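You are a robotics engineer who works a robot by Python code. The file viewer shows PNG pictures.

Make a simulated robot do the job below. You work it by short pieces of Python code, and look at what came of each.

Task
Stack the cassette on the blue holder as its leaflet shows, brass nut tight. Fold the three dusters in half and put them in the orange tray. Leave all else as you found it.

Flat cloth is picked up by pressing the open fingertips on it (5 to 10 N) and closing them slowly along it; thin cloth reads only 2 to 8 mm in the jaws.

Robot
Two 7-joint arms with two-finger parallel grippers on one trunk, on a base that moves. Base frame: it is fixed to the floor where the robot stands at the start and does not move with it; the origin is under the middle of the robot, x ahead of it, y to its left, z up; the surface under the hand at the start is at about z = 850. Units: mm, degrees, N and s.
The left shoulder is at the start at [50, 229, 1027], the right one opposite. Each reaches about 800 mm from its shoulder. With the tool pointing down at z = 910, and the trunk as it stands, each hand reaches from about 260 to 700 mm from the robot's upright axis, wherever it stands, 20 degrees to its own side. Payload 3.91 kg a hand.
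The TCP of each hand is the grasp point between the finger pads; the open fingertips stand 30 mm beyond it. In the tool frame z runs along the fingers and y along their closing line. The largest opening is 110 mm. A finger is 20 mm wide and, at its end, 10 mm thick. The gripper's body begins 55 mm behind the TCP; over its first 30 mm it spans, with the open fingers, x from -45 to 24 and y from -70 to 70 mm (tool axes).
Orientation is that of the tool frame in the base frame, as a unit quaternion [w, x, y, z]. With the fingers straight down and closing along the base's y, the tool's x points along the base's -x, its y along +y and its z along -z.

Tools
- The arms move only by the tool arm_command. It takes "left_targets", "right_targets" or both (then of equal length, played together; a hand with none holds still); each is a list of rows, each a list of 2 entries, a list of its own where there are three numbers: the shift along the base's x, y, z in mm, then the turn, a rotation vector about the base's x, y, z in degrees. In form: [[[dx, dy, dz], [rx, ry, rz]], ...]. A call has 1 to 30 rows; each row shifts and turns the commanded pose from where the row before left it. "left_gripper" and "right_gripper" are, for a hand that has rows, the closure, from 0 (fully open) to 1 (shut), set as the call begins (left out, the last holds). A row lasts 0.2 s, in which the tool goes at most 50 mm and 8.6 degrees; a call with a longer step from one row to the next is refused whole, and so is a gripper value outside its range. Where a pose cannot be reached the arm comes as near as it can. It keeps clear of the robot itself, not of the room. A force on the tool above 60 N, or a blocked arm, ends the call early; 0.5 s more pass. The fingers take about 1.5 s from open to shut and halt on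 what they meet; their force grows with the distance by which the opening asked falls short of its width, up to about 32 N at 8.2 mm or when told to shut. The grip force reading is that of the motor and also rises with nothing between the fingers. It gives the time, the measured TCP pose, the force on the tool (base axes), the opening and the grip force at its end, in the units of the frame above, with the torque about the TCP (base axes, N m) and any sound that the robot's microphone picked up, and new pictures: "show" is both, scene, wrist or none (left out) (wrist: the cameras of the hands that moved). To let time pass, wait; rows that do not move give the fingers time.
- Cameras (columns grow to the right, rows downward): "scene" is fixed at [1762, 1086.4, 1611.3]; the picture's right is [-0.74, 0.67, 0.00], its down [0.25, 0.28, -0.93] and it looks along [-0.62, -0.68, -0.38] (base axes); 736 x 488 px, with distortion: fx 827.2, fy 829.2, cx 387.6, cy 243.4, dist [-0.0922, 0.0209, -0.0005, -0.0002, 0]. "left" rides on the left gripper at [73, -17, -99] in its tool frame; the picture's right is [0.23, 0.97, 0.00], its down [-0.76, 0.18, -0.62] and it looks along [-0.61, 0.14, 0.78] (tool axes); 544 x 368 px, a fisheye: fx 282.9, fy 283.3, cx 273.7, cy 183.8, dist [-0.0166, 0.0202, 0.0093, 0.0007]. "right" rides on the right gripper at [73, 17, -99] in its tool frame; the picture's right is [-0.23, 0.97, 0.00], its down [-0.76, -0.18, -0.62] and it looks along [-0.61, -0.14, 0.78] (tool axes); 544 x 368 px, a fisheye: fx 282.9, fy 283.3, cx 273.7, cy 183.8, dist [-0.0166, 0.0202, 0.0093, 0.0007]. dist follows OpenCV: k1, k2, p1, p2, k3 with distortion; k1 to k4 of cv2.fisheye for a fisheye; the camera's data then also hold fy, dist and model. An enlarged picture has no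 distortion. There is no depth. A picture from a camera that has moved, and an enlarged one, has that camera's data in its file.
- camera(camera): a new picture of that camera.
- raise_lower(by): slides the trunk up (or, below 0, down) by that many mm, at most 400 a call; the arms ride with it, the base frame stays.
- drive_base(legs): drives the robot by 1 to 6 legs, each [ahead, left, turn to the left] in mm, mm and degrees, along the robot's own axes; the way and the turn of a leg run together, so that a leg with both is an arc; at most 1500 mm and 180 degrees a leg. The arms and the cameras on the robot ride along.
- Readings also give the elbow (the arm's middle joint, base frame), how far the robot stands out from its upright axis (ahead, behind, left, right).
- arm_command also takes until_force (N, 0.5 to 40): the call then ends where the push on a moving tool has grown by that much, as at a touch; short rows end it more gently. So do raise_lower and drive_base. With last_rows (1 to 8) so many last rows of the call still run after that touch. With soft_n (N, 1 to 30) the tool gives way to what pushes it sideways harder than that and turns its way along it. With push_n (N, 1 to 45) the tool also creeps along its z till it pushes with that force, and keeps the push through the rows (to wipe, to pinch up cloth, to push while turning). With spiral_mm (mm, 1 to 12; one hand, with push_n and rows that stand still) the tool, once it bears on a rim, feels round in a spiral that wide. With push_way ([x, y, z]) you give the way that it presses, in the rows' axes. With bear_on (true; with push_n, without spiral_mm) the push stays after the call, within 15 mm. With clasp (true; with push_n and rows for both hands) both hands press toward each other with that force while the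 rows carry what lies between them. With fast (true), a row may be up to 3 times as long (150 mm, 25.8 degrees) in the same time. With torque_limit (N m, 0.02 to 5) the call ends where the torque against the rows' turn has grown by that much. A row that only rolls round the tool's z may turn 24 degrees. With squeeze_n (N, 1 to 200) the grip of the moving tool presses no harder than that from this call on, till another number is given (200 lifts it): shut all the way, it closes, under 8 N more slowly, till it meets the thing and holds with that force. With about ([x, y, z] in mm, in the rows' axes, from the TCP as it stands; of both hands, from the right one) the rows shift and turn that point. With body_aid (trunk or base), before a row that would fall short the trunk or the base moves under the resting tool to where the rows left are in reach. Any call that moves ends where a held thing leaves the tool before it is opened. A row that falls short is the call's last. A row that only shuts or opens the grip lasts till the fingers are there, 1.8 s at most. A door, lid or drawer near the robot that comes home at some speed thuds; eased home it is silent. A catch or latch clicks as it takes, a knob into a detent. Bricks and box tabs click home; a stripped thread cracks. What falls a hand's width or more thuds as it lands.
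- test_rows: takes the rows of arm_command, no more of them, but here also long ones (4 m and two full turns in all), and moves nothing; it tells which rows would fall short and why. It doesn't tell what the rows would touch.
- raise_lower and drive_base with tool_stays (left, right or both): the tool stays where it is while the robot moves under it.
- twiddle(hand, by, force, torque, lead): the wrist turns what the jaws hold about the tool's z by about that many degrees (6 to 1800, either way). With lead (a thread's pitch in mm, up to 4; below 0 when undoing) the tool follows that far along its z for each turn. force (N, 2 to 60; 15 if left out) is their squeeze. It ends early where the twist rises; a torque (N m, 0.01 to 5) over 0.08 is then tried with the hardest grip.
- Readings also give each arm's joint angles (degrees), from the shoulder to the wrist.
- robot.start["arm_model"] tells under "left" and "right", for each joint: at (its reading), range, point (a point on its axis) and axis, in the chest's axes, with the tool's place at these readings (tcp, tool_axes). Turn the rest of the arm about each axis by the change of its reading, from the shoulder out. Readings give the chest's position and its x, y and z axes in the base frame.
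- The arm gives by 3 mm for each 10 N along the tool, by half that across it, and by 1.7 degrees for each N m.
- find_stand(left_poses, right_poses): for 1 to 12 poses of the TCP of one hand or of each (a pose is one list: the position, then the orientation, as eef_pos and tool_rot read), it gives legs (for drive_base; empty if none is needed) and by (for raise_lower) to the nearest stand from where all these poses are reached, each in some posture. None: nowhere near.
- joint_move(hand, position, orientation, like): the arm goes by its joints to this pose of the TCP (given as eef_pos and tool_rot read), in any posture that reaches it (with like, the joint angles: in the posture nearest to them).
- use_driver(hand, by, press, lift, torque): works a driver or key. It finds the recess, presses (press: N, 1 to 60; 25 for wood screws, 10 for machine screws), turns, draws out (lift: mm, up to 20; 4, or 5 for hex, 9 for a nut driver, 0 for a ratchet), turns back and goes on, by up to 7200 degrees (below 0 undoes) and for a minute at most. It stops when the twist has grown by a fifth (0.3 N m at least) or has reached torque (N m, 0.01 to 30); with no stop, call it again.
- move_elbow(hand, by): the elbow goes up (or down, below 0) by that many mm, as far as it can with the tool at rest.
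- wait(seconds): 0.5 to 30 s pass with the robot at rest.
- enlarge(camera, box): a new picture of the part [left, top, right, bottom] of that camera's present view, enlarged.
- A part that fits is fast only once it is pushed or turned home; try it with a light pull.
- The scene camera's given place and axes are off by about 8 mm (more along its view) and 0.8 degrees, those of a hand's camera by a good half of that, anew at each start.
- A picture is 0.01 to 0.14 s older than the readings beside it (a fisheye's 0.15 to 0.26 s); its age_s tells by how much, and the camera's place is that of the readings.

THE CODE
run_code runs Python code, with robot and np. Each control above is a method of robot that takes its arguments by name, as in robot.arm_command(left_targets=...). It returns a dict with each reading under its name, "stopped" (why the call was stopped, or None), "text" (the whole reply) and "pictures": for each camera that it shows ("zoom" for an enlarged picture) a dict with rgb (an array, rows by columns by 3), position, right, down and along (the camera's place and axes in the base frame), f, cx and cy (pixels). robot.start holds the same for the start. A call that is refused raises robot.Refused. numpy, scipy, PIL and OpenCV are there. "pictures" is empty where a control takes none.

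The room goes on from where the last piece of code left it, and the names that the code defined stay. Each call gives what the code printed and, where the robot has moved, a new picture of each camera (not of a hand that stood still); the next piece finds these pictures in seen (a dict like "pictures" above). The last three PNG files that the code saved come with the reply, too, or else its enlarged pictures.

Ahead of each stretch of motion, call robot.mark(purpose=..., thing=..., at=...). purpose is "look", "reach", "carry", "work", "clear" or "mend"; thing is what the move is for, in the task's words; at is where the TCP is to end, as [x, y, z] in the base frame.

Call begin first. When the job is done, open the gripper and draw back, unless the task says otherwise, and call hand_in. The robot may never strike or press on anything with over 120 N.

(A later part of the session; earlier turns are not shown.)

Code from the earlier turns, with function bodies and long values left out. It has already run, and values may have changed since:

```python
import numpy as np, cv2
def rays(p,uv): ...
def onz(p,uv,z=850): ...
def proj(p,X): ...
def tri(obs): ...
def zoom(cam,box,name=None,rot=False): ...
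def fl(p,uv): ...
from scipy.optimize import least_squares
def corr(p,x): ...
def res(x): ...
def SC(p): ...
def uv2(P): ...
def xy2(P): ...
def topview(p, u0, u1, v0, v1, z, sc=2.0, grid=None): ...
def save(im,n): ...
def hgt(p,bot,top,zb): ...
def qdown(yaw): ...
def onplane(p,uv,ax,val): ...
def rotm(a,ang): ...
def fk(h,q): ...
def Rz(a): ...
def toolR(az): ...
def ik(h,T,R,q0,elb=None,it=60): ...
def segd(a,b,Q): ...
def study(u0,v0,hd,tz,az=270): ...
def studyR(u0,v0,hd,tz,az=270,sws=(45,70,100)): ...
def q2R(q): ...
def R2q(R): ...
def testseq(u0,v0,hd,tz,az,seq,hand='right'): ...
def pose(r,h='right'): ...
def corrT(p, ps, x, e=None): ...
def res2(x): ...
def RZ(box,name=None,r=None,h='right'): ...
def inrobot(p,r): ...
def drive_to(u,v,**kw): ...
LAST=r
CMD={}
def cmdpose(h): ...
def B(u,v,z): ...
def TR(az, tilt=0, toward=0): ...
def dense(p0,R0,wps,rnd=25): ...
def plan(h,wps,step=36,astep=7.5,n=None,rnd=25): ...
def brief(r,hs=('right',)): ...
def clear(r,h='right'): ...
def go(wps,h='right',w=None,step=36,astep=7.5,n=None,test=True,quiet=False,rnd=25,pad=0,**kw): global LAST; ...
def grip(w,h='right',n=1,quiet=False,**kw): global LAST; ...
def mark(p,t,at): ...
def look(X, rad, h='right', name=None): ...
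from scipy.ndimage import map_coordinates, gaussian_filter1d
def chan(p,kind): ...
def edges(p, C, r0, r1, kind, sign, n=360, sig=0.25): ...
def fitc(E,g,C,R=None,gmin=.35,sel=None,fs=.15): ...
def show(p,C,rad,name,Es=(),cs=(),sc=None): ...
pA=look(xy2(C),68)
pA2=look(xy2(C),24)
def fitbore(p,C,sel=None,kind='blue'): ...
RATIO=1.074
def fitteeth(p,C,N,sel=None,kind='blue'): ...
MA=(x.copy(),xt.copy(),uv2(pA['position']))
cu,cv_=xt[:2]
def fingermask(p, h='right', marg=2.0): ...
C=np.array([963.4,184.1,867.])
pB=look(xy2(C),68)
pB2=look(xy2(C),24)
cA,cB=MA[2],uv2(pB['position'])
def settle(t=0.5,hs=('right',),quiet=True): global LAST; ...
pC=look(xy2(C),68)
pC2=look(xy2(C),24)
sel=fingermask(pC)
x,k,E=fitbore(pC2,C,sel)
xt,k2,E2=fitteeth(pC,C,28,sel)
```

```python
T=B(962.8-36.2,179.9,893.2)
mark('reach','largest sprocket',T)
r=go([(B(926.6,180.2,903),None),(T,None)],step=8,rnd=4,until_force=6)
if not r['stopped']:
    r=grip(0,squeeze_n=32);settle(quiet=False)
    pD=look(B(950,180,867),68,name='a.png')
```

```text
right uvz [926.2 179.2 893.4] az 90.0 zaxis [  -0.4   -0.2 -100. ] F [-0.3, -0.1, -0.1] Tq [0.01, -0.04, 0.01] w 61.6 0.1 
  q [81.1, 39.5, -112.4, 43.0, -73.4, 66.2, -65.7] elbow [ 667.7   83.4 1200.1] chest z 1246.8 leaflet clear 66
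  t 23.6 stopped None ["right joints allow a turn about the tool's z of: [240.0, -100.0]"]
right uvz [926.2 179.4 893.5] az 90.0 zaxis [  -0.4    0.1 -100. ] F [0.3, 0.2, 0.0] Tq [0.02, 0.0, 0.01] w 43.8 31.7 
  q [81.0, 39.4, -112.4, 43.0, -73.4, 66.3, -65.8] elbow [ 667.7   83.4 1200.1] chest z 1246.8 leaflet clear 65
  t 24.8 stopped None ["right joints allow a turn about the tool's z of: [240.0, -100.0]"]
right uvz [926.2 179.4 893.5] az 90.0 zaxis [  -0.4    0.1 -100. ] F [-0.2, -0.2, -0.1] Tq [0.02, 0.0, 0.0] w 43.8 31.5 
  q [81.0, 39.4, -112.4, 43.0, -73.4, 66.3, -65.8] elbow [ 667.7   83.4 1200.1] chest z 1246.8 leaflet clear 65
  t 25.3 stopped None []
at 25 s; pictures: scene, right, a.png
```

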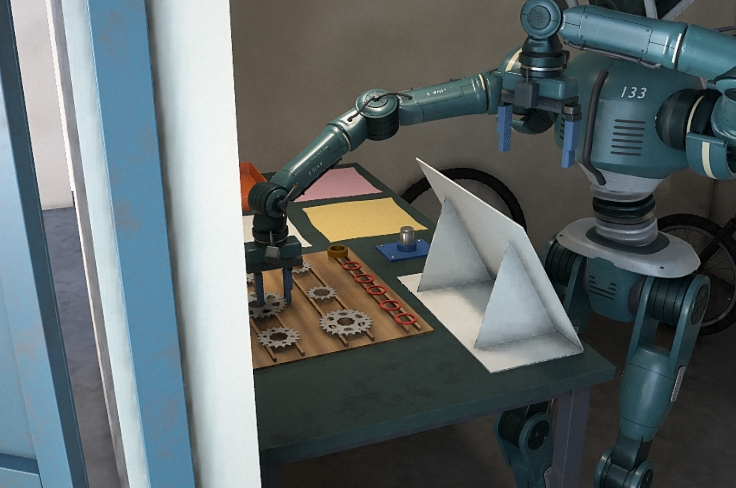

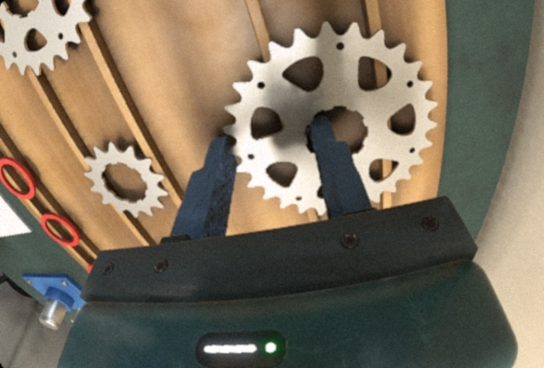

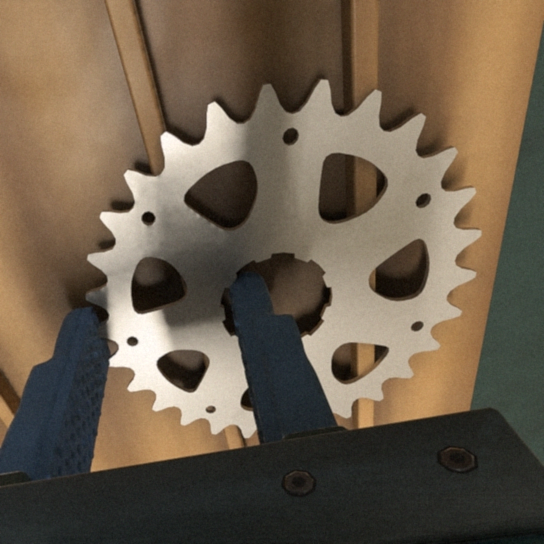

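```python
sel=fingermask(pD);xtD,k2,E2=fitteeth(pD,C,28,sel);print(np.round(xtD,2).tolist(),k2)
cA,cB=uv2(pC['position']),uv2(pD['position']);ka,kb=55.83/(cA[2]-867),xtD[2]/(cB[2]-867);z=(ka*cA[2]-kb*cB[2])/(ka-kb);print('z',z,'R',ka*(cA[2]-z))
look(B(950,181,866),16,name='a.png');look(B(904,180,866),16,name='b.png')
psD=pose(LAST)
mark('carry','largest sprocket',B(600,40,960))
r=go([(B(926.2,179.4,905),None),(B(915,175,945),None)],step=18,pad=2)
pE=look(B(940,176,919),68,name='c.png')
```

```text
[961.34, 178.31, 55.74, -3.37, 56.71] 868
z 865.0129764954063 R 56.59856625442226
right uvz [914.7 174.7 944.9] az 90.0 zaxis [  -0.6   -0.1 -100. ] F [0.1, 0.2, -0.8] Tq [-0.01, 0.05, 0.0] w 43.8 31.7 
  q [90.4, 45.6, -116.7, 55.6, -74.0, 69.0, -60.4] elbow [ 661.9   52.7 1239. ] chest z 1246.3 leaflet clear 104
  t 26.8 stopped None ["right joints allow a turn about the tool's z of: [230.0, -110.0]"]
at 27 s; pictures: scene, right, a.png, b.png, c.png
```

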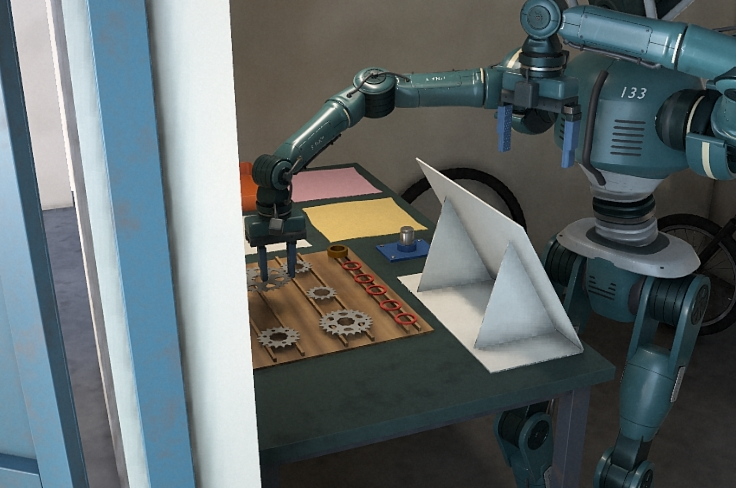

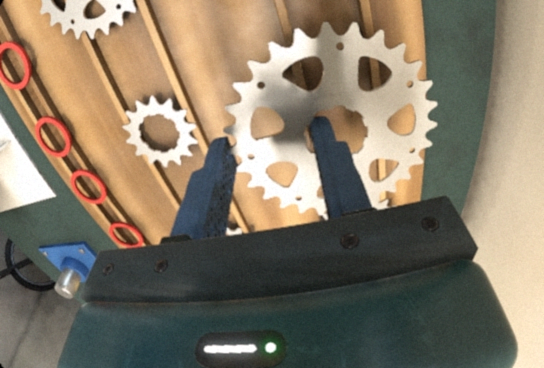

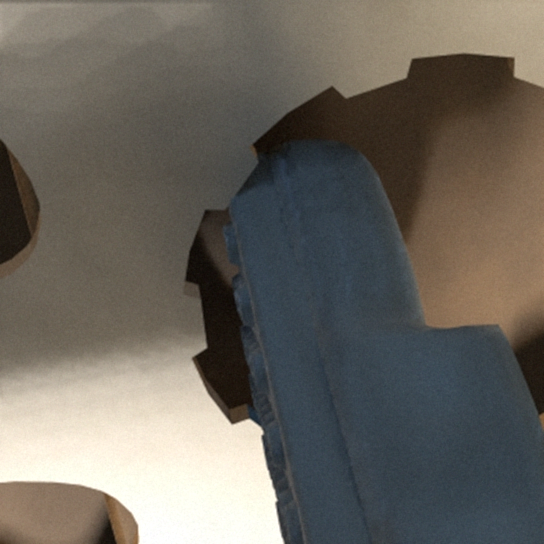

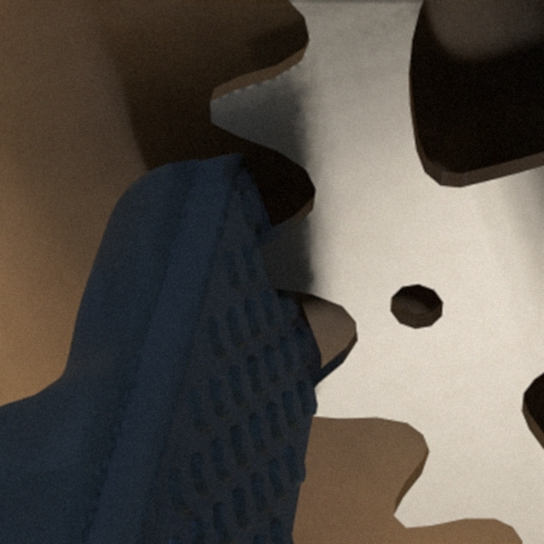

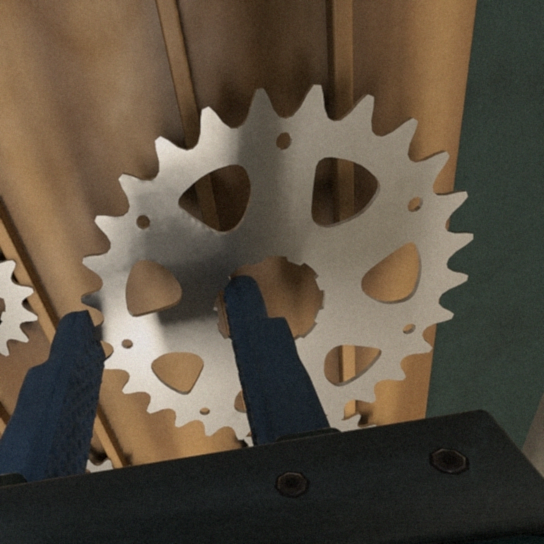

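```python
def intool(P,ps): return ps[1].T@(xy2(np.array(P,float))-ps[0])
psE=pose(LAST);hD=intool([xtD[0],xtD[1],867],psD);print('in hand before',hD)
Cg=uv2(psE[0]+psE[1]@hD);xt,k2,E2=fitteeth(pE,Cg,28,fingermask(pE));print(np.round(xt,2).tolist(),k2,'in hand now',intool([xt[0],xt[1],Cg[2]],psE))
r=go([(B(640,42,956),TR(55))],step=34,pad=2)
pF=look(B(563.7,11.9,900),40,name='a.png');psF=pose(LAST)
zs=zoom('scene',[320,170,440,260],'b.png')
```

```text
in hand before [-1.1 35.3 26.3]
[949.91, 173.66, 55.84, -3.27, 56.71] 867 in hand now [-1.  35.3 26.3]
right uvz [639.4  41.6 955.9] az 55.2 zaxis [   0.     0.3 -100. ] F [-0.1, -0.2, -1.0] Tq [0.06, 0.02, 0.0] w 43.8 31.7 
  q [97.1, 106.5, -117.2, 126.5, -104.0, 74.9, -10.1] elbow [ 421.8 -149.8 1227.9] chest z 1246.3 leaflet clear 95
  t 29.5 stopped None ["right joints allow a turn about the tool's z of: [180.0, -160.0]"]
at 30 s; pictures: scene, right, a.png, b.png
```

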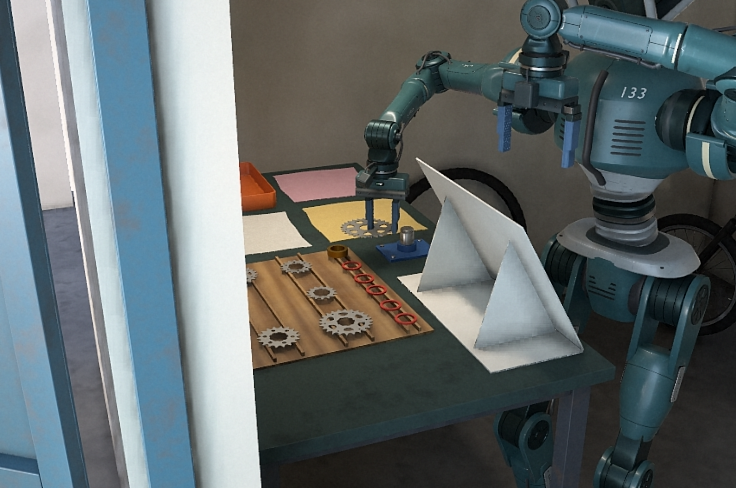

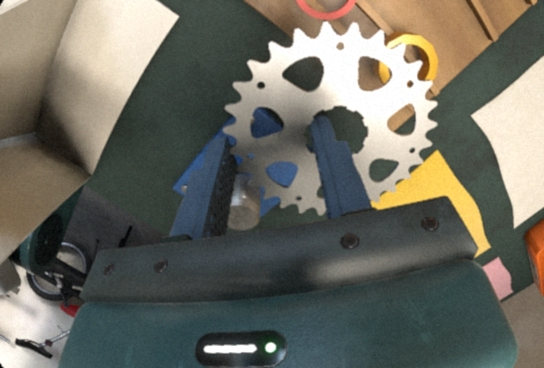

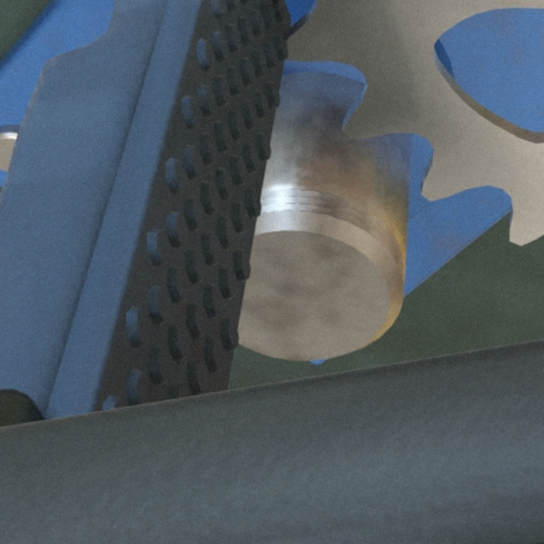

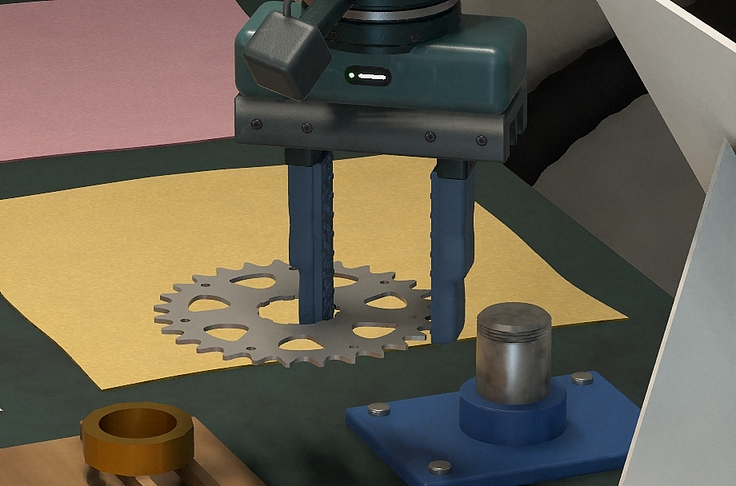

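```python
def edgesabs(p,C,r0,r1,n=360,sig=.15):
    th=np.linspace(0,2*np.pi,n,endpoint=False);rr=np.arange(r0,r1,0.04)
    X=np.stack([C[0]+np.outer(np.cos(th),rr),C[1]+np.outer(np.sin(th),rr),np.full((n,len(rr)),C[2])],-1)
    q=proj(p,xy2(X.reshape(-1,3))).reshape(n,len(rr),2);G=0
    for c in range(3):
        V=map_coordinates(p['rgb'][...,c].astype(float),[q[...,1],q[...,0]],order=1,mode='nearest');V=gaussian_filter1d(V,1.5,axis=0,mode='wrap')
        G=G+gaussian_filter1d(V,sig/0.04,axis=1,order=1)**2
    G=np.sqrt(G)/0.04;k=G.argmax(1);return X[np.arange(n),k],G.max(1),th
def hough(p,C,R0,span=3,rs=(-.8,.8),sel=None,cap=12):
    # best circle by capped radial gradient
    sc=12;rad=R0+span+3;im=topview(p,C[0]-rad,C[0]+rad,C[1]-rad,C[1]+rad,C[2],sc).astype(np.float32);im=cv2.GaussianBlur(im,(0,0),1.6)
    gu=-np.gradient(im,axis=0)*sc;gv=-np.gradient(im,axis=1)*sc;th=np.linspace(0,2*np.pi,180,endpoint=False);c,s_=np.cos(th),np.sin(th)
    ok=np.ones(len(th),bool) if sel is None else sel(np.stack([C[0]+R0*c,C[1]+R0*s_,np.full(len(th),C[2])],1))
    c,s_=c[ok],s_[ok]
    def score(du,dv,R):
        y=((rad-(du[...,None]+R[...,None]*c))*sc-.5);x=((rad-(dv[...,None]+R[...,None]*s_))*sc-.5)
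        yi,xi=np.round(y).astype(int),np.round(x).astype(int)
        g=np.linalg.norm(gu[yi,xi]*c[:,None]+gv[yi,xi]*s_[:,None],axis=-1);return np.log1p(g/cap).mean(-1)
    best=np.array([0,0,R0])
    for st,sp,sr in((.2,span,rs),(.04,.24,(-.24,.24))):
        du,dv,R=np.meshgrid(best[0]+np.arange(-sp,sp+1e-6,st),best[1]+np.arange(-sp,sp+1e-6,st),best[2]+np.arange(sr[0],sr[1]+1e-6,st),indexing='ij')
        S_=score(du,dv,R);k=S_.argmax();best=np.array([du.flat[k],dv.flat[k],R.flat[k]])
    return np.array([C[0]+best[0],C[1]+best[1],best[2]]),S_.max()
Cp=np.array([563.7,11.9,908.8])
pF2=look(xy2(Cp),22);sP=SC(zoom('scene',[390,215,424,245]));sD=SC(zoom('scene',[335,208,405,246]))
xp,s1=hough(pF2,Cp,14,5,(-1,1),fingermask(pF2,marg=1));xs,s2_=hough(sP,Cp,14,3,(-1,1));print(np.round(xp,2).tolist(),s1,np.round(xs,2).tolist(),s2_)
ia=show(pF2,Cp,24,None,[],[xp]);ib=show(sP,Cp,24,None,[],[xs]);save(np.hstack([ia,ib]),'a.png')
Cg=uv2(psF[0]+psF[1]@hD);print(Cg)
pG=look(xy2(Cg),68);xt,k2,E2=fitteeth(pG,Cg,28,fingermask(pG));print(np.round(xt,2).tolist(),k2)
show(sD,Cg,70,'b.png',[E2[::3]])
save(sD['rgb'],'c.png')
```

```text
[568.86, 11.46, 14.8] 2.308441206387348 [563.5, 11.86, 13.88] 1.714176068462668
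[667.7  20.6 929.5]
[667.57, 20.35, 56.04, 0.47, 56.71] 713
at 30 s; pictures: a.png, b.png, c.png
```

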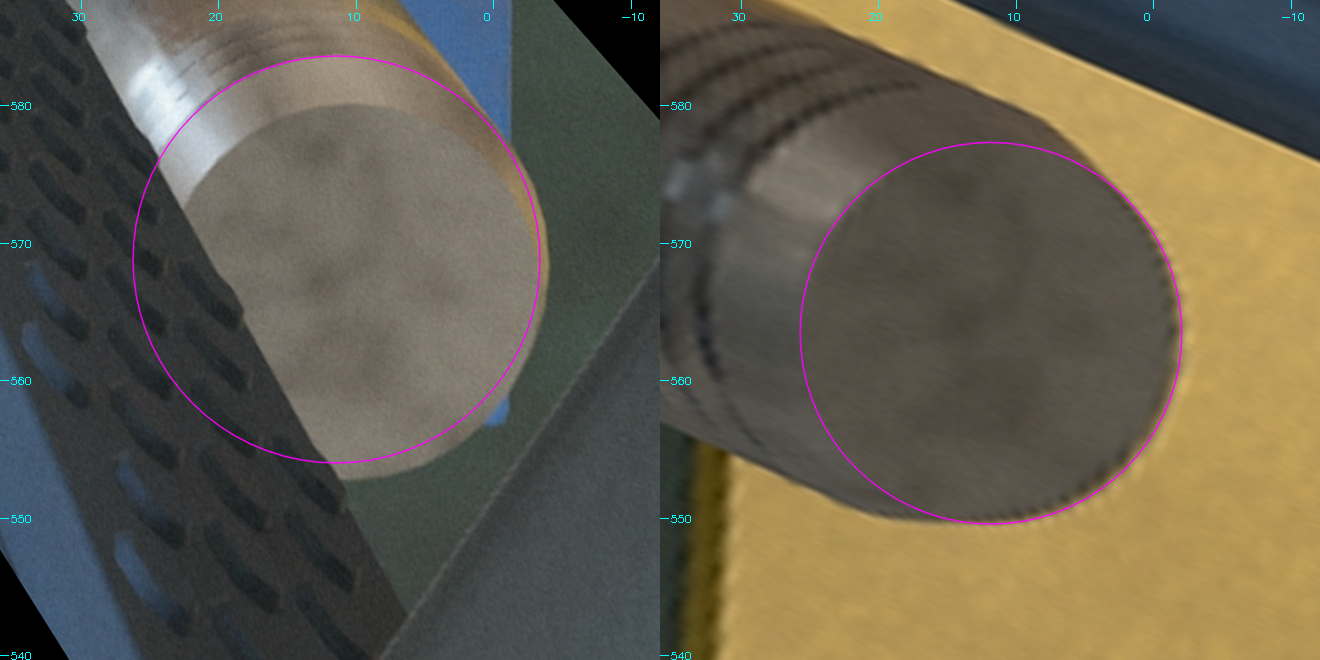

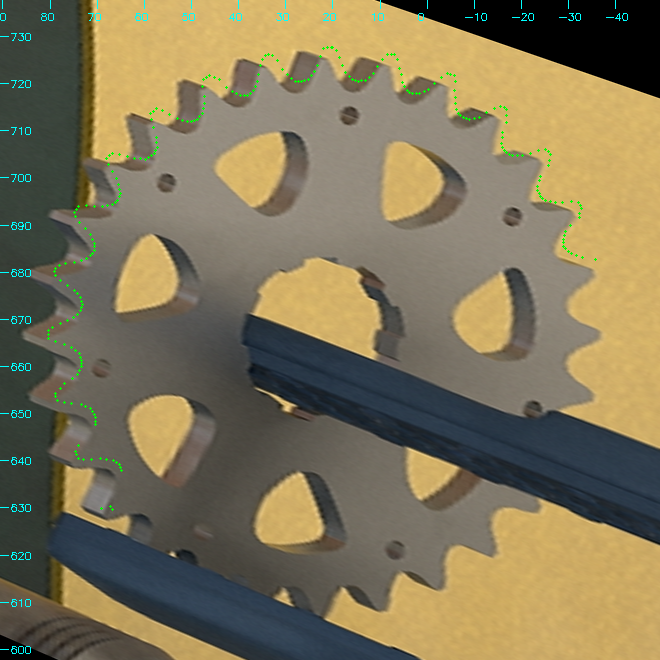

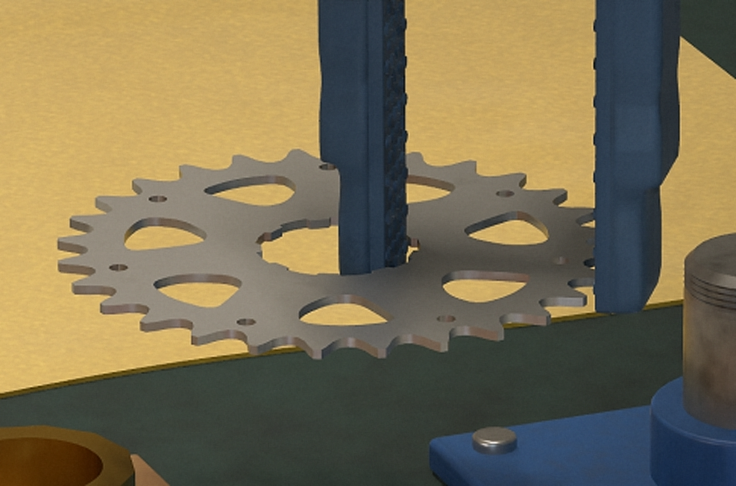

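```python
xp,s1=hough(pF2,np.array([566.4,10.4,908.8]),13.65,1,(-.4,.4),fingermask(pF2,marg=1));print(np.round(xp,2).tolist(),s1)
def rescale(p,x,z,R):
    c=uv2(p['position']);X=np.array([x[0],x[1],z]);return c+(X-c)*R/x[2]
for R in (13.6,13.75,13.9): print(R,rescale(pF2,xp,908.8,R))
print('disc in hand',intool([xt[0],xt[1],Cg[2]],psF),intool(rescale(pG,xt,Cg[2],55.8),psF))
post=np.array([565.8,10.0,908.0]);Rt=TR(0)
T=xy2(post)-Rt@np.array([-1.0,35.3,0]);T[2]=908+30+5
mark('carry','largest sprocket',T)
r=go([(T+[0,0,10],Rt),(T,Rt)],step=22,pad=2,rnd=15)
pH=look(xy2(post)+[0,0,4],26,name='a.png');psH=pose(LAST)
sH=SC(zoom('scene',[372,205,442,255],'b.png'))
```

```text
[566.16, 10.28, 13.97] 2.219889348211027
13.6 [569.7  12.4 912.8]
13.75 [568.2  11.6 911.2]
13.9 [566.8  10.7 909.6]
disc in hand [-1.4 35.3 26.3] [-1.1 35.2 25.8]
right uvz [566.5  44.9 942.9] az 0.2 zaxis [  -0.2    0.2 -100. ] F [0.0, 0.0, -0.6] Tq [0.03, -0.01, 0.0] w 43.8 31.7 
  q [99.2, 119.0, -125.2, 138.4, -113.6, 76.0, 46.4] elbow [ 354.7 -153.1 1214.2] chest z 1246.9 leaflet clear 97
  t 32.0 stopped None ["right joints allow a turn about the tool's z of: [140.0, -220.0]"]
at 32 s; pictures: scene, right, a.png, b.png
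```

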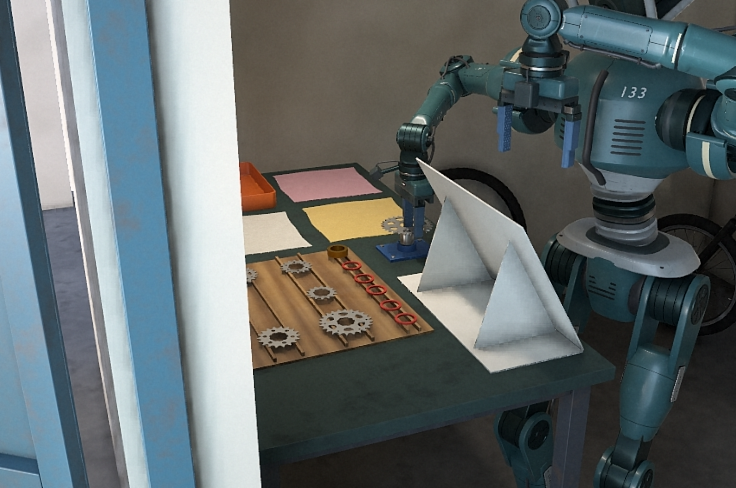

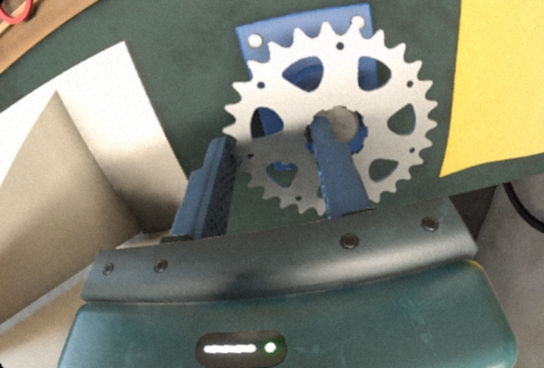

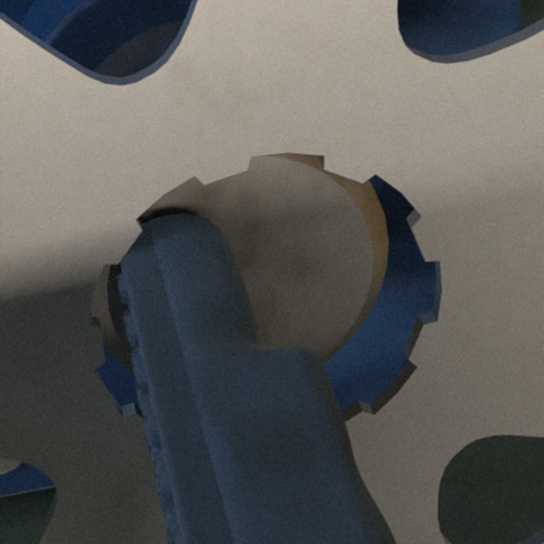

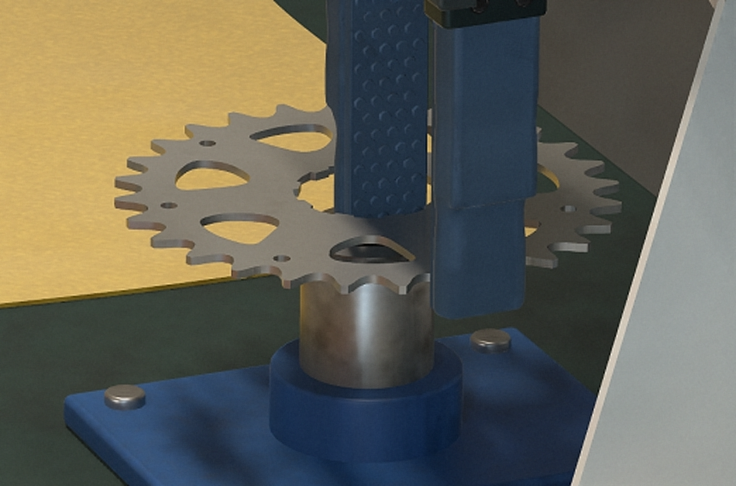

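```python
xpH,s1=hough(pH,np.array([565.8,10.0,908.0]),13.9,2.5,(-.4,.4),fingermask(pH,marg=1));print('post',np.round(xpH,2).tolist(),s1)
p0=cmdpose('right')[0]
r=go([(p0+[0,0,-8],None)],n=10,until_force=1.5)
settle(quiet=False)
psI=pose(LAST);Cg=uv2(psI[0]+psI[1]@np.array([-1.2,35.3,26.1]))
pI=look(xy2(Cg),24);pI2=look(xy2(Cg),68);sel=fingermask(pI,marg=1)
xt,k2,E2=fitteeth(pI2,Cg,28,sel);print('disc',Cg,np.round(xt,2).tolist(),k2)
zt=psI[0][2]-30
xpI,s1=hough(pI,np.array([Cg[0],Cg[1],zt]),13.9,2.5,(-.4,.4),sel);print('post',zt,np.round(xpI,2).tolist(),s1)
save(np.hstack([show(pI,np.array([Cg[0],Cg[1],zt]),22,None,[],[xpI]),show(pI,Cg,22,None,[],[[xt[0],xt[1],16.2]])]),'a.png')
sI=SC(zoom('scene',[372,205,442,255],'b.png'))
```

```text
post [565.34, 9.98, 13.34] 1.8166567347597171
right uvz [566.8  44.7 941.2] az 0.2 zaxis [  -0.2   -0.  -100. ] F [0.2, 0.0, 0.1] Tq [-0.02, 0.03, -0.01] w 43.8 31.9 
  q [99.1, 118.7, -125.5, 138.2, -113.9, 75.6, 46.6] elbow [ 357. -153. 1214.] chest z 1246.9 leaflet clear 96
  t 33.4 stopped stopped in row 4 (right hand): the force on the tool changed by as much as was asked; the commanded pose now lies on the row's line, as far along as the tool got ["right joints allow a turn about the tool's z of: [140.0, -220.0]", "stopped in row 4 (right hand): the force on the tool changed by as much as was asked; the commanded pose now lies on the row's line, as far along as the tool got"]
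right uvz [566.9  44.8 941.2] az 0.2 zaxis [  -0.2   -0.  -100. ] F [0.0, 0.2, 0.0] Tq [-0.04, 0.01, 0.0] w 43.8 31.9 
  q [99.2, 118.7, -125.5, 138.2, -113.9, 75.6, 46.6] elbow [ 357. -153. 1214.] chest z 1246.9 leaflet clear 96
  t 33.9 stopped None []
disc [565.7   9.5 915.1] [565.57, 9.82, 55.91, -3.11, 56.71] 823
post 911.2 [568.0, 8.85, 13.3] 2.012297590219008
at 34 s; pictures: scene, a.png, b.png
```

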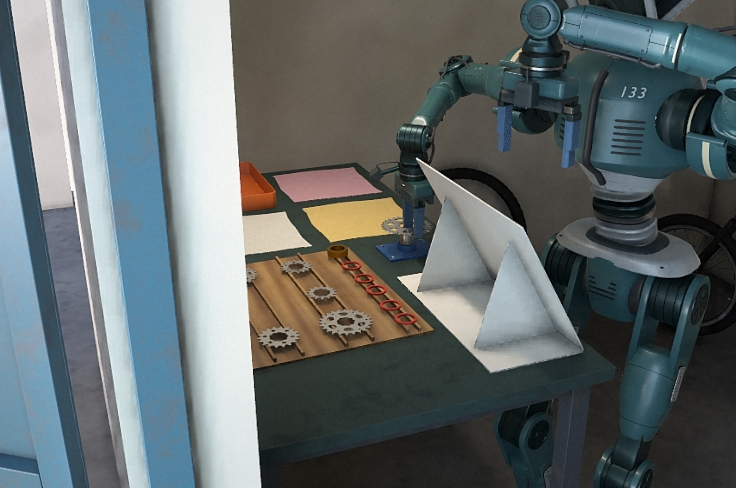

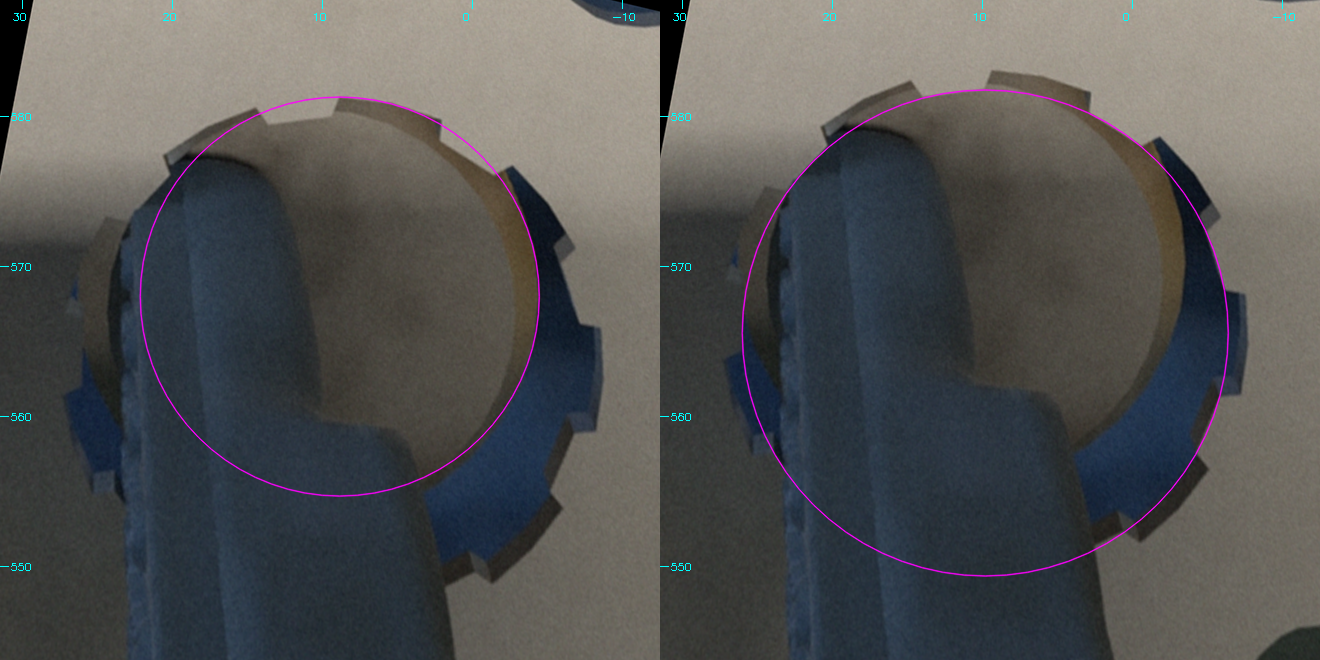

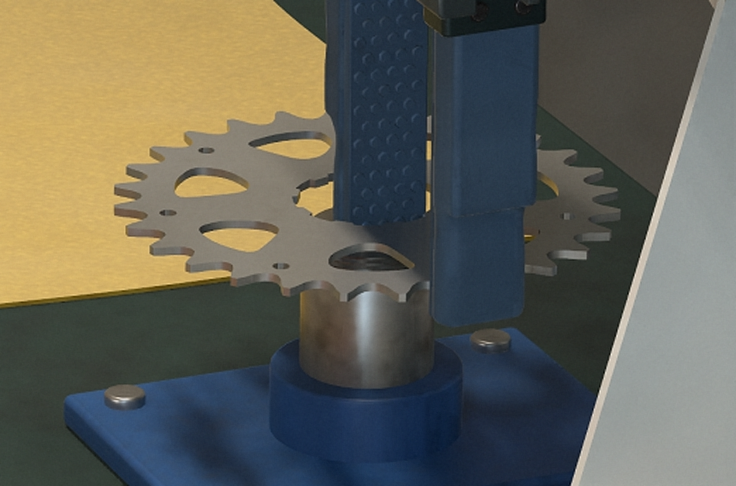

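```python
Cd=np.array([xt[0],xt[1],Cg[2]])
def blob(p,X,rad=3.2):
    sc=20;im=topview(p,X[0]-rad,X[0]+rad,X[1]-rad,X[1]+rad,X[2],sc).astype(float)
    return im
# outline of the held sprocket's top face from the wrist view, matched into the scene view
def outline(p,xt,z,N):
    E=fitteeth(p,[xt[0],xt[1],z],N,fingermask(p))[2];d=E[:,:2]-xt[:2];a=np.arctan2(d[:,1],d[:,0]);r=np.hypot(*d.T)
    ph=(a*N)%(2*np.pi);bins=(ph/(2*np.pi)*24).astype(int);prof=np.array([np.median(r[bins==k]) for k in range(24)])
    aa=(np.arange(24*N)+.5)/(24*N)*2*np.pi;rr=np.tile(prof,N)
    return np.stack([xt[0]+rr*np.cos(aa),xt[1]+rr*np.sin(aa),np.full(len(aa),z)],1)
O=outline(pI2,xt,Cg[2],28)
q=proj(sI,xy2(O));g=cv2.GaussianBlur(sI['rgb'].astype(np.float32),(0,0),1.0);G=np.sqrt((np.gradient(g,axis=0)**2+np.gradient(g,axis=1)**2).sum(2));G=np.log1p(G/6)
best=max(((map_coordinates(G,[(q[:,1]-q[:,1].mean())*s_+q[:,1].mean()+dy,(q[:,0]-q[:,0].mean())*s_+q[:,0].mean()+dx],order=1).mean(),dx,dy,s_) for dx in np.arange(-20,20,.5) for dy in np.arange(-20,20,.5) for s_ in (.985,.99,.995,1,1.005,1.01)))
print(best)
im=cv2.resize(sI['rgb'],None,fx=1.8,fy=1.8,interpolation=cv2.INTER_CUBIC)
qq=(q-q.mean(0))*best[3]+q.mean(0)+best[1:3]
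for a in qq: cv2.circle(im,(int((a[0]+.5)*1.8),int((a[1]+.5)*1.8)),1,(0,255,0),-1)
save(im,'a.png')
postS=proj(sI,B(xs[0],xs[1],908.8))[0]
cI=uv2(pI['position'])
for z in (907,908,909,910,911,912):
    X=cI+(np.array([567.05,10.75,911.2])-cI)*(z-cI[2])/(911.2-cI[2]);print(z,X,'scene shift',postS-proj(sI,xy2(X))[0],'R',13.55*(z-cI[2])/(911.2-cI[2]))
```

```text
(np.float32(1.0321728), np.float64(9.0), np.float64(-0.5), 1)
907 [564.7  10.3 907. ] scene shift [ 7.4 -5.5] R 13.976451256676793
908 [565.2  10.4 908. ] scene shift [ 9.3 -2. ] R 13.87491524318232
909 [565.8  10.5 909. ] scene shift [11.3  1.4] R 13.773379229687846
910 [566.4  10.6 910. ] scene shift [13.2  4.9] R 13.671843216193373
911 [566.9  10.7 911. ] scene shift [15.2  8.3] R 13.5703072026989
912 [567.5  10.8 912. ] scene shift [17.1 11.8] R 13.468771189204427
at 34 s; pictures: a.png
```

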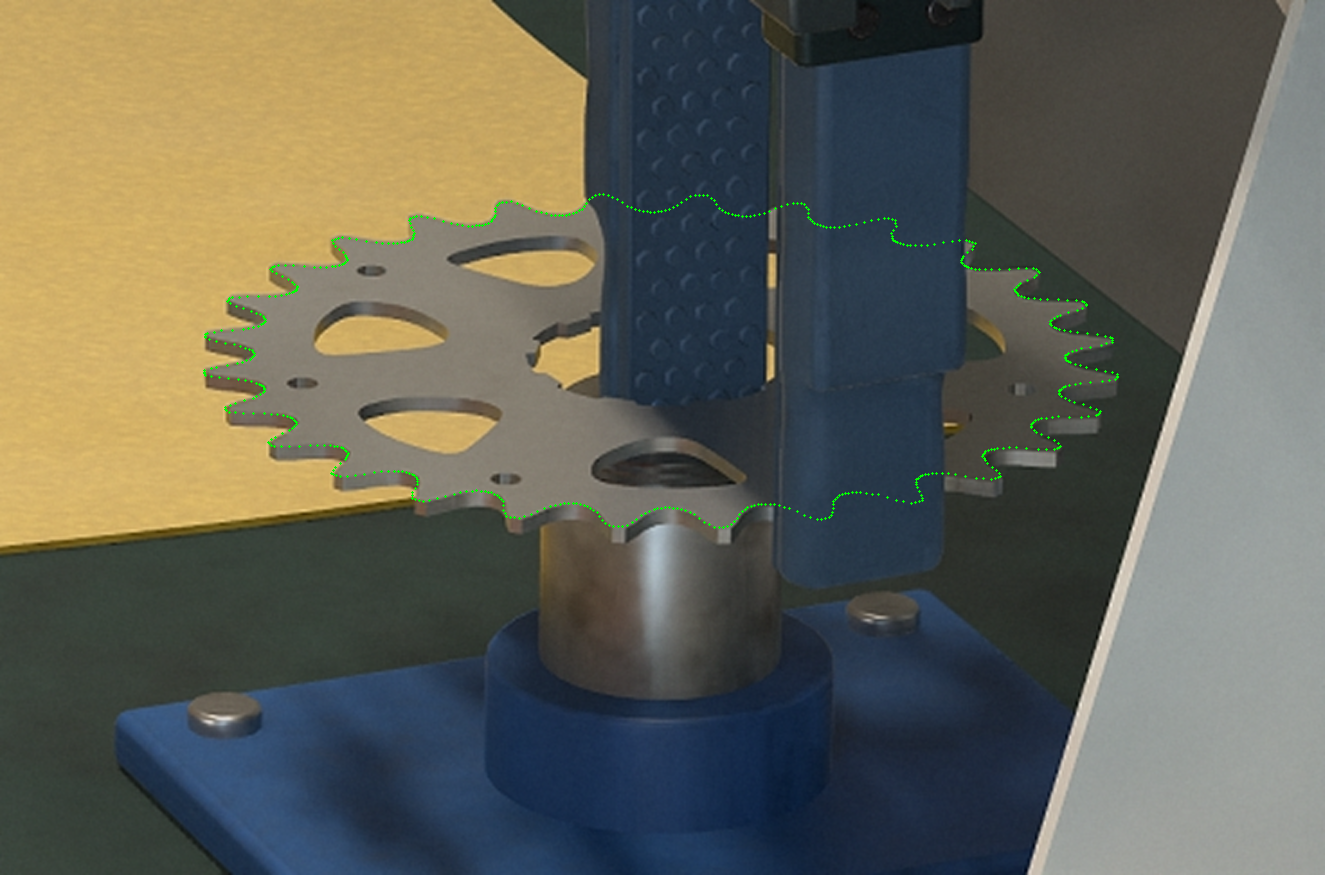

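```python
print(proj(sI,[psI[0]+psI[1]@[x,-31.9,30] for x in(8,-8)])+[9,-.5])
p0=pose(LAST)[0];d=B(-0.25,0.6,0)
CMD.pop('right',None)
rows=[[[float(d[0]),float(d[1]),-0.3],[0,0,0]]]+[[[0,0,-0.7],[0,0,0]]]*6
r=robot.arm_command(right_targets=rows,until_force=3);LAST=r;brief(r)
settle(quiet=False)
psJ=pose(LAST);Cg=uv2(psJ[0]+psJ[1]@np.array([-1.2,35.3,26.1]))
pJ=look(xy2(Cg),24);pJ2=look(xy2(Cg),68);sel=fingermask(pJ,marg=1)
xt,k2,E2=fitteeth(pJ2,Cg,28,sel);print('disc',Cg,np.round(xt,2).tolist(),k2)
show(pJ,np.array([565.3,10.4,908.2]),22,'a.png',[],[[565.3,10.4,13.85]])
```

```text
[[446.4 318.1]
 [510.2 308.1]]
right uvz [566.2  45.3 941. ] az 0.2 zaxis [  -0.2   -0.  -100. ] F [0.2, 0.2, 0.3] Tq [-0.06, 0.02, 0.0] w 43.8 31.6 
  q [99.0, 118.8, -125.5, 138.4, -114.0, 75.6, 46.7] elbow [ 357. -153. 1214.] chest z 1246.9 leaflet clear 96
  t 35.2 stopped stopped in row 4 (right hand): the force on the tool changed by as much as was asked; the commanded pose now lies on the row's line, as far along as the tool got ["right joints allow a turn about the tool's z of: [140.0, -220.0]", "stopped in row 4 (right hand): the force on the tool changed by as much as was asked; the commanded pose now lies on the row's line, as far along as the tool got"]
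right uvz [566.2  45.3 941. ] az 0.2 zaxis [  -0.2   -0.  -100. ] F [0.1, 0.0, 0.2] Tq [-0.03, -0.01, 0.0] w 43.8 31.7 
  q [99.0, 118.8, -125.5, 138.4, -114.0, 75.6, 46.7] elbow [ 357. -153. 1214.] chest z 1246.9 leaflet clear 96
  t 35.7 stopped None []
disc [565.   10.  914.9] [564.77, 10.05, 55.95, -3.11, 56.71] 820
at 36 s; pictures: scene, a.png
```

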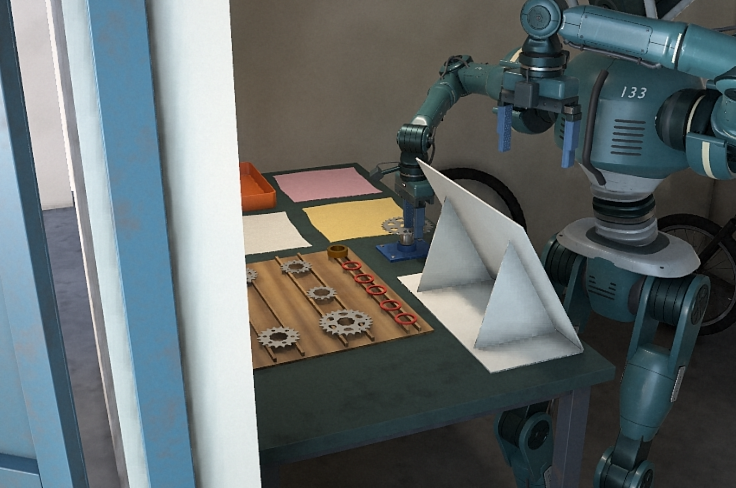

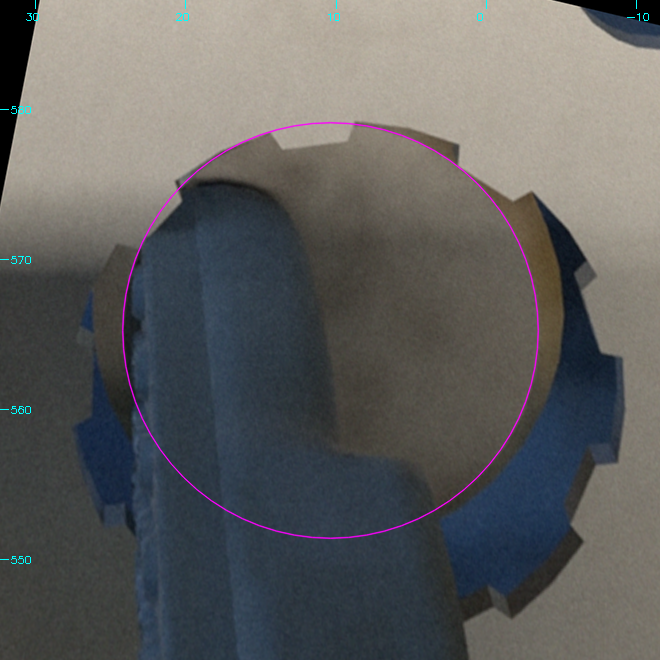

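```python
TIP=32.8;POST=np.array([565.3,10.4,908.2])
mark('clear','largest sprocket',pose(LAST)[0]+[0,0,15])
r=grip(60,n=2);settle(quiet=False)
sI=SC(zoom('scene',[372,210,442,262],'a.png'))
pK=look(xy2(POST)-[0,0,30],75,name='b.png')
```

```text
right uvz [566.2  45.3 941. ] az 0.2 zaxis [  -0.2   -0.  -100. ] F [0.1, 0.3, 0.1] Tq [-0.05, 0.01, 0.0] w 59.8 0.0 
  q [99.0, 118.8, -125.5, 138.4, -114.0, 75.6, 46.7] elbow [ 357. -153. 1214.] chest z 1246.9 leaflet clear 96
  t 36.4 stopped None ["right joints allow a turn about the tool's z of: [140.0, -220.0]"]
right uvz [566.2  45.3 941. ] az 0.2 zaxis [  -0.2   -0.  -100. ] F [0.1, 0.1, 0.1] Tq [-0.02, 0.02, 0.0] w 59.8 0.1 
  q [99.0, 118.8, -125.5, 138.4, -114.0, 75.6, 46.7] elbow [ 357. -153. 1214.] chest z 1246.9 leaflet clear 96
  t 36.9 stopped None []
at 37 s; pictures: scene, right, a.png, b.png
```

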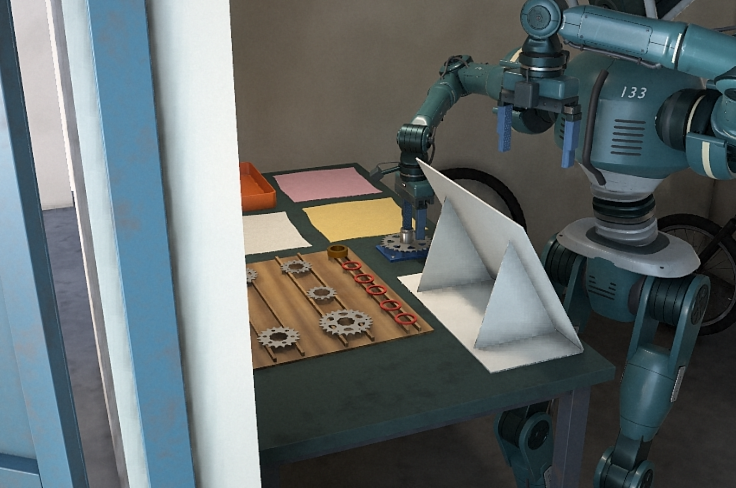

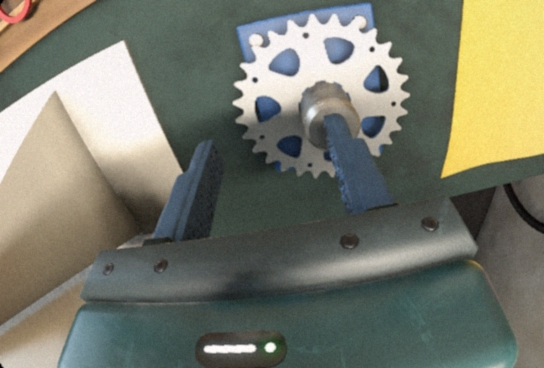

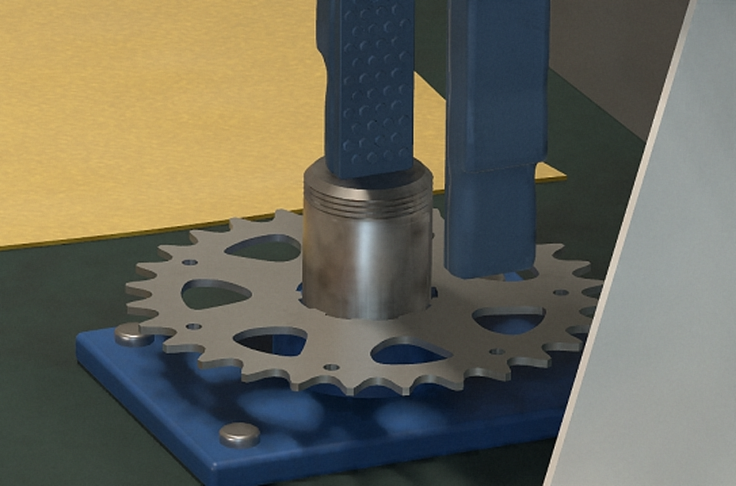

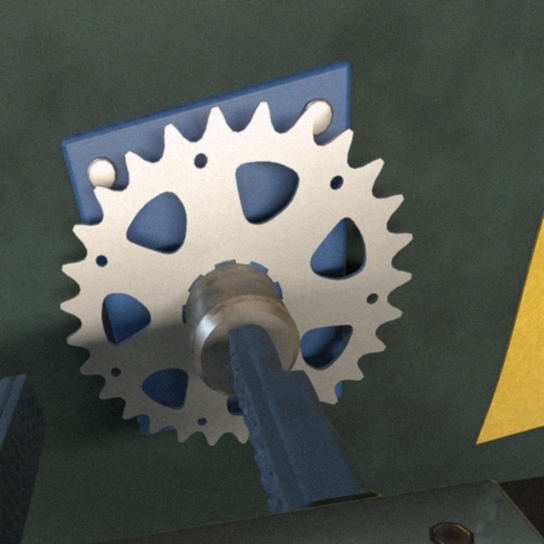

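```python
xt,k2,E2=fitteeth(pK,[565.3,10.4,874],28,fingermask(pK));print(np.round(xt,2).tolist(),k2,rescale(pK,xt,874,55.92))
SPC=[(724,76),(721,147),(718,210),(716,284),(712,347)]
T=B(*SPC[0],912)
mark('reach','red spacer',T)
r=go([(B(570,46,955),None),(B(700,70,950),TR(80)),(T,TR(92))],w=56,pad=2,rnd=20,step=30,astep=8.2)
def fitring(p,C,Ro=21.05,Ri=16.35,kind='red',sel=None,free=False):
    C=np.array(C,float);cam=uv2(p['position'])
    for it in range(3):
        w_=3.2 if it==0 else 1.2
        a0=np.arctan2(cam[1]-C[1],cam[0]-C[0])
        Eo,go_,th=edges(p,C,Ro-w_,Ro+w_,kind,-1,360,.15);Ei,gi,th=edges(p,C,Ri-w_,Ri+w_,kind,1,360,.15)
        mo=(np.cos(th-a0)<0.05)&(go_>.3*np.percentile(go_,70));mi=(np.cos(th-a0)>-0.05)&(gi>.3*np.percentile(gi,70))
        if sel is not None: mo&=sel(Eo);mi&=sel(Ei)
        f=lambda x:np.r_[np.hypot(Eo[mo,0]-x[0],Eo[mo,1]-x[1])-x[2],np.hypot(Ei[mi,0]-x[0],Ei[mi,1]-x[1])-(x[3] if free else x[2]*Ri/Ro)]
        s=least_squares(f,[C[0],C[1],Ro,Ri],loss='soft_l1',f_scale=.3);s=least_squares(f,s.x,loss='cauchy',f_scale=.1);C[:2]=s.x[:2]
    return s.x,(np.abs(f(s.x))<.2).sum(),np.vstack([Eo[mo],Ei[mi]])
C=np.array([*SPC[0],868.3]);p=look(xy2(C),30);x,k,E=fitring(p,C,sel=fingermask(p),free=True);print(np.round(x,2).tolist(),k)
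show(p,C,28,'a.png',[E],[x[:3],x[[0,1,3]]])
```

```text
[564.95, 9.78, 56.2, -1.86, 56.71] 948 [565.3   9.9 874.9]
right uvz [724.1  77.4 911.6] az 91.9 zaxis [  -0.6   -0.1 -100. ] F [-0.1, 0.2, 0.1] Tq [-0.01, -0.02, 0.01] w 55.8 0.0 
  q [92.6, 84.3, -120.6, 107.6, -98.7, 63.6, -43.8] elbow [ 532.3 -108.5 1238.9] chest z 1246.9 leaflet clear 100
  t 40.2 stopped None ["right joints allow a turn about the tool's z of: [210.0, -120.0]"]
[724.65, 73.05, 20.88, 16.2] 372
at 40 s; pictures: scene, right, a.png
```

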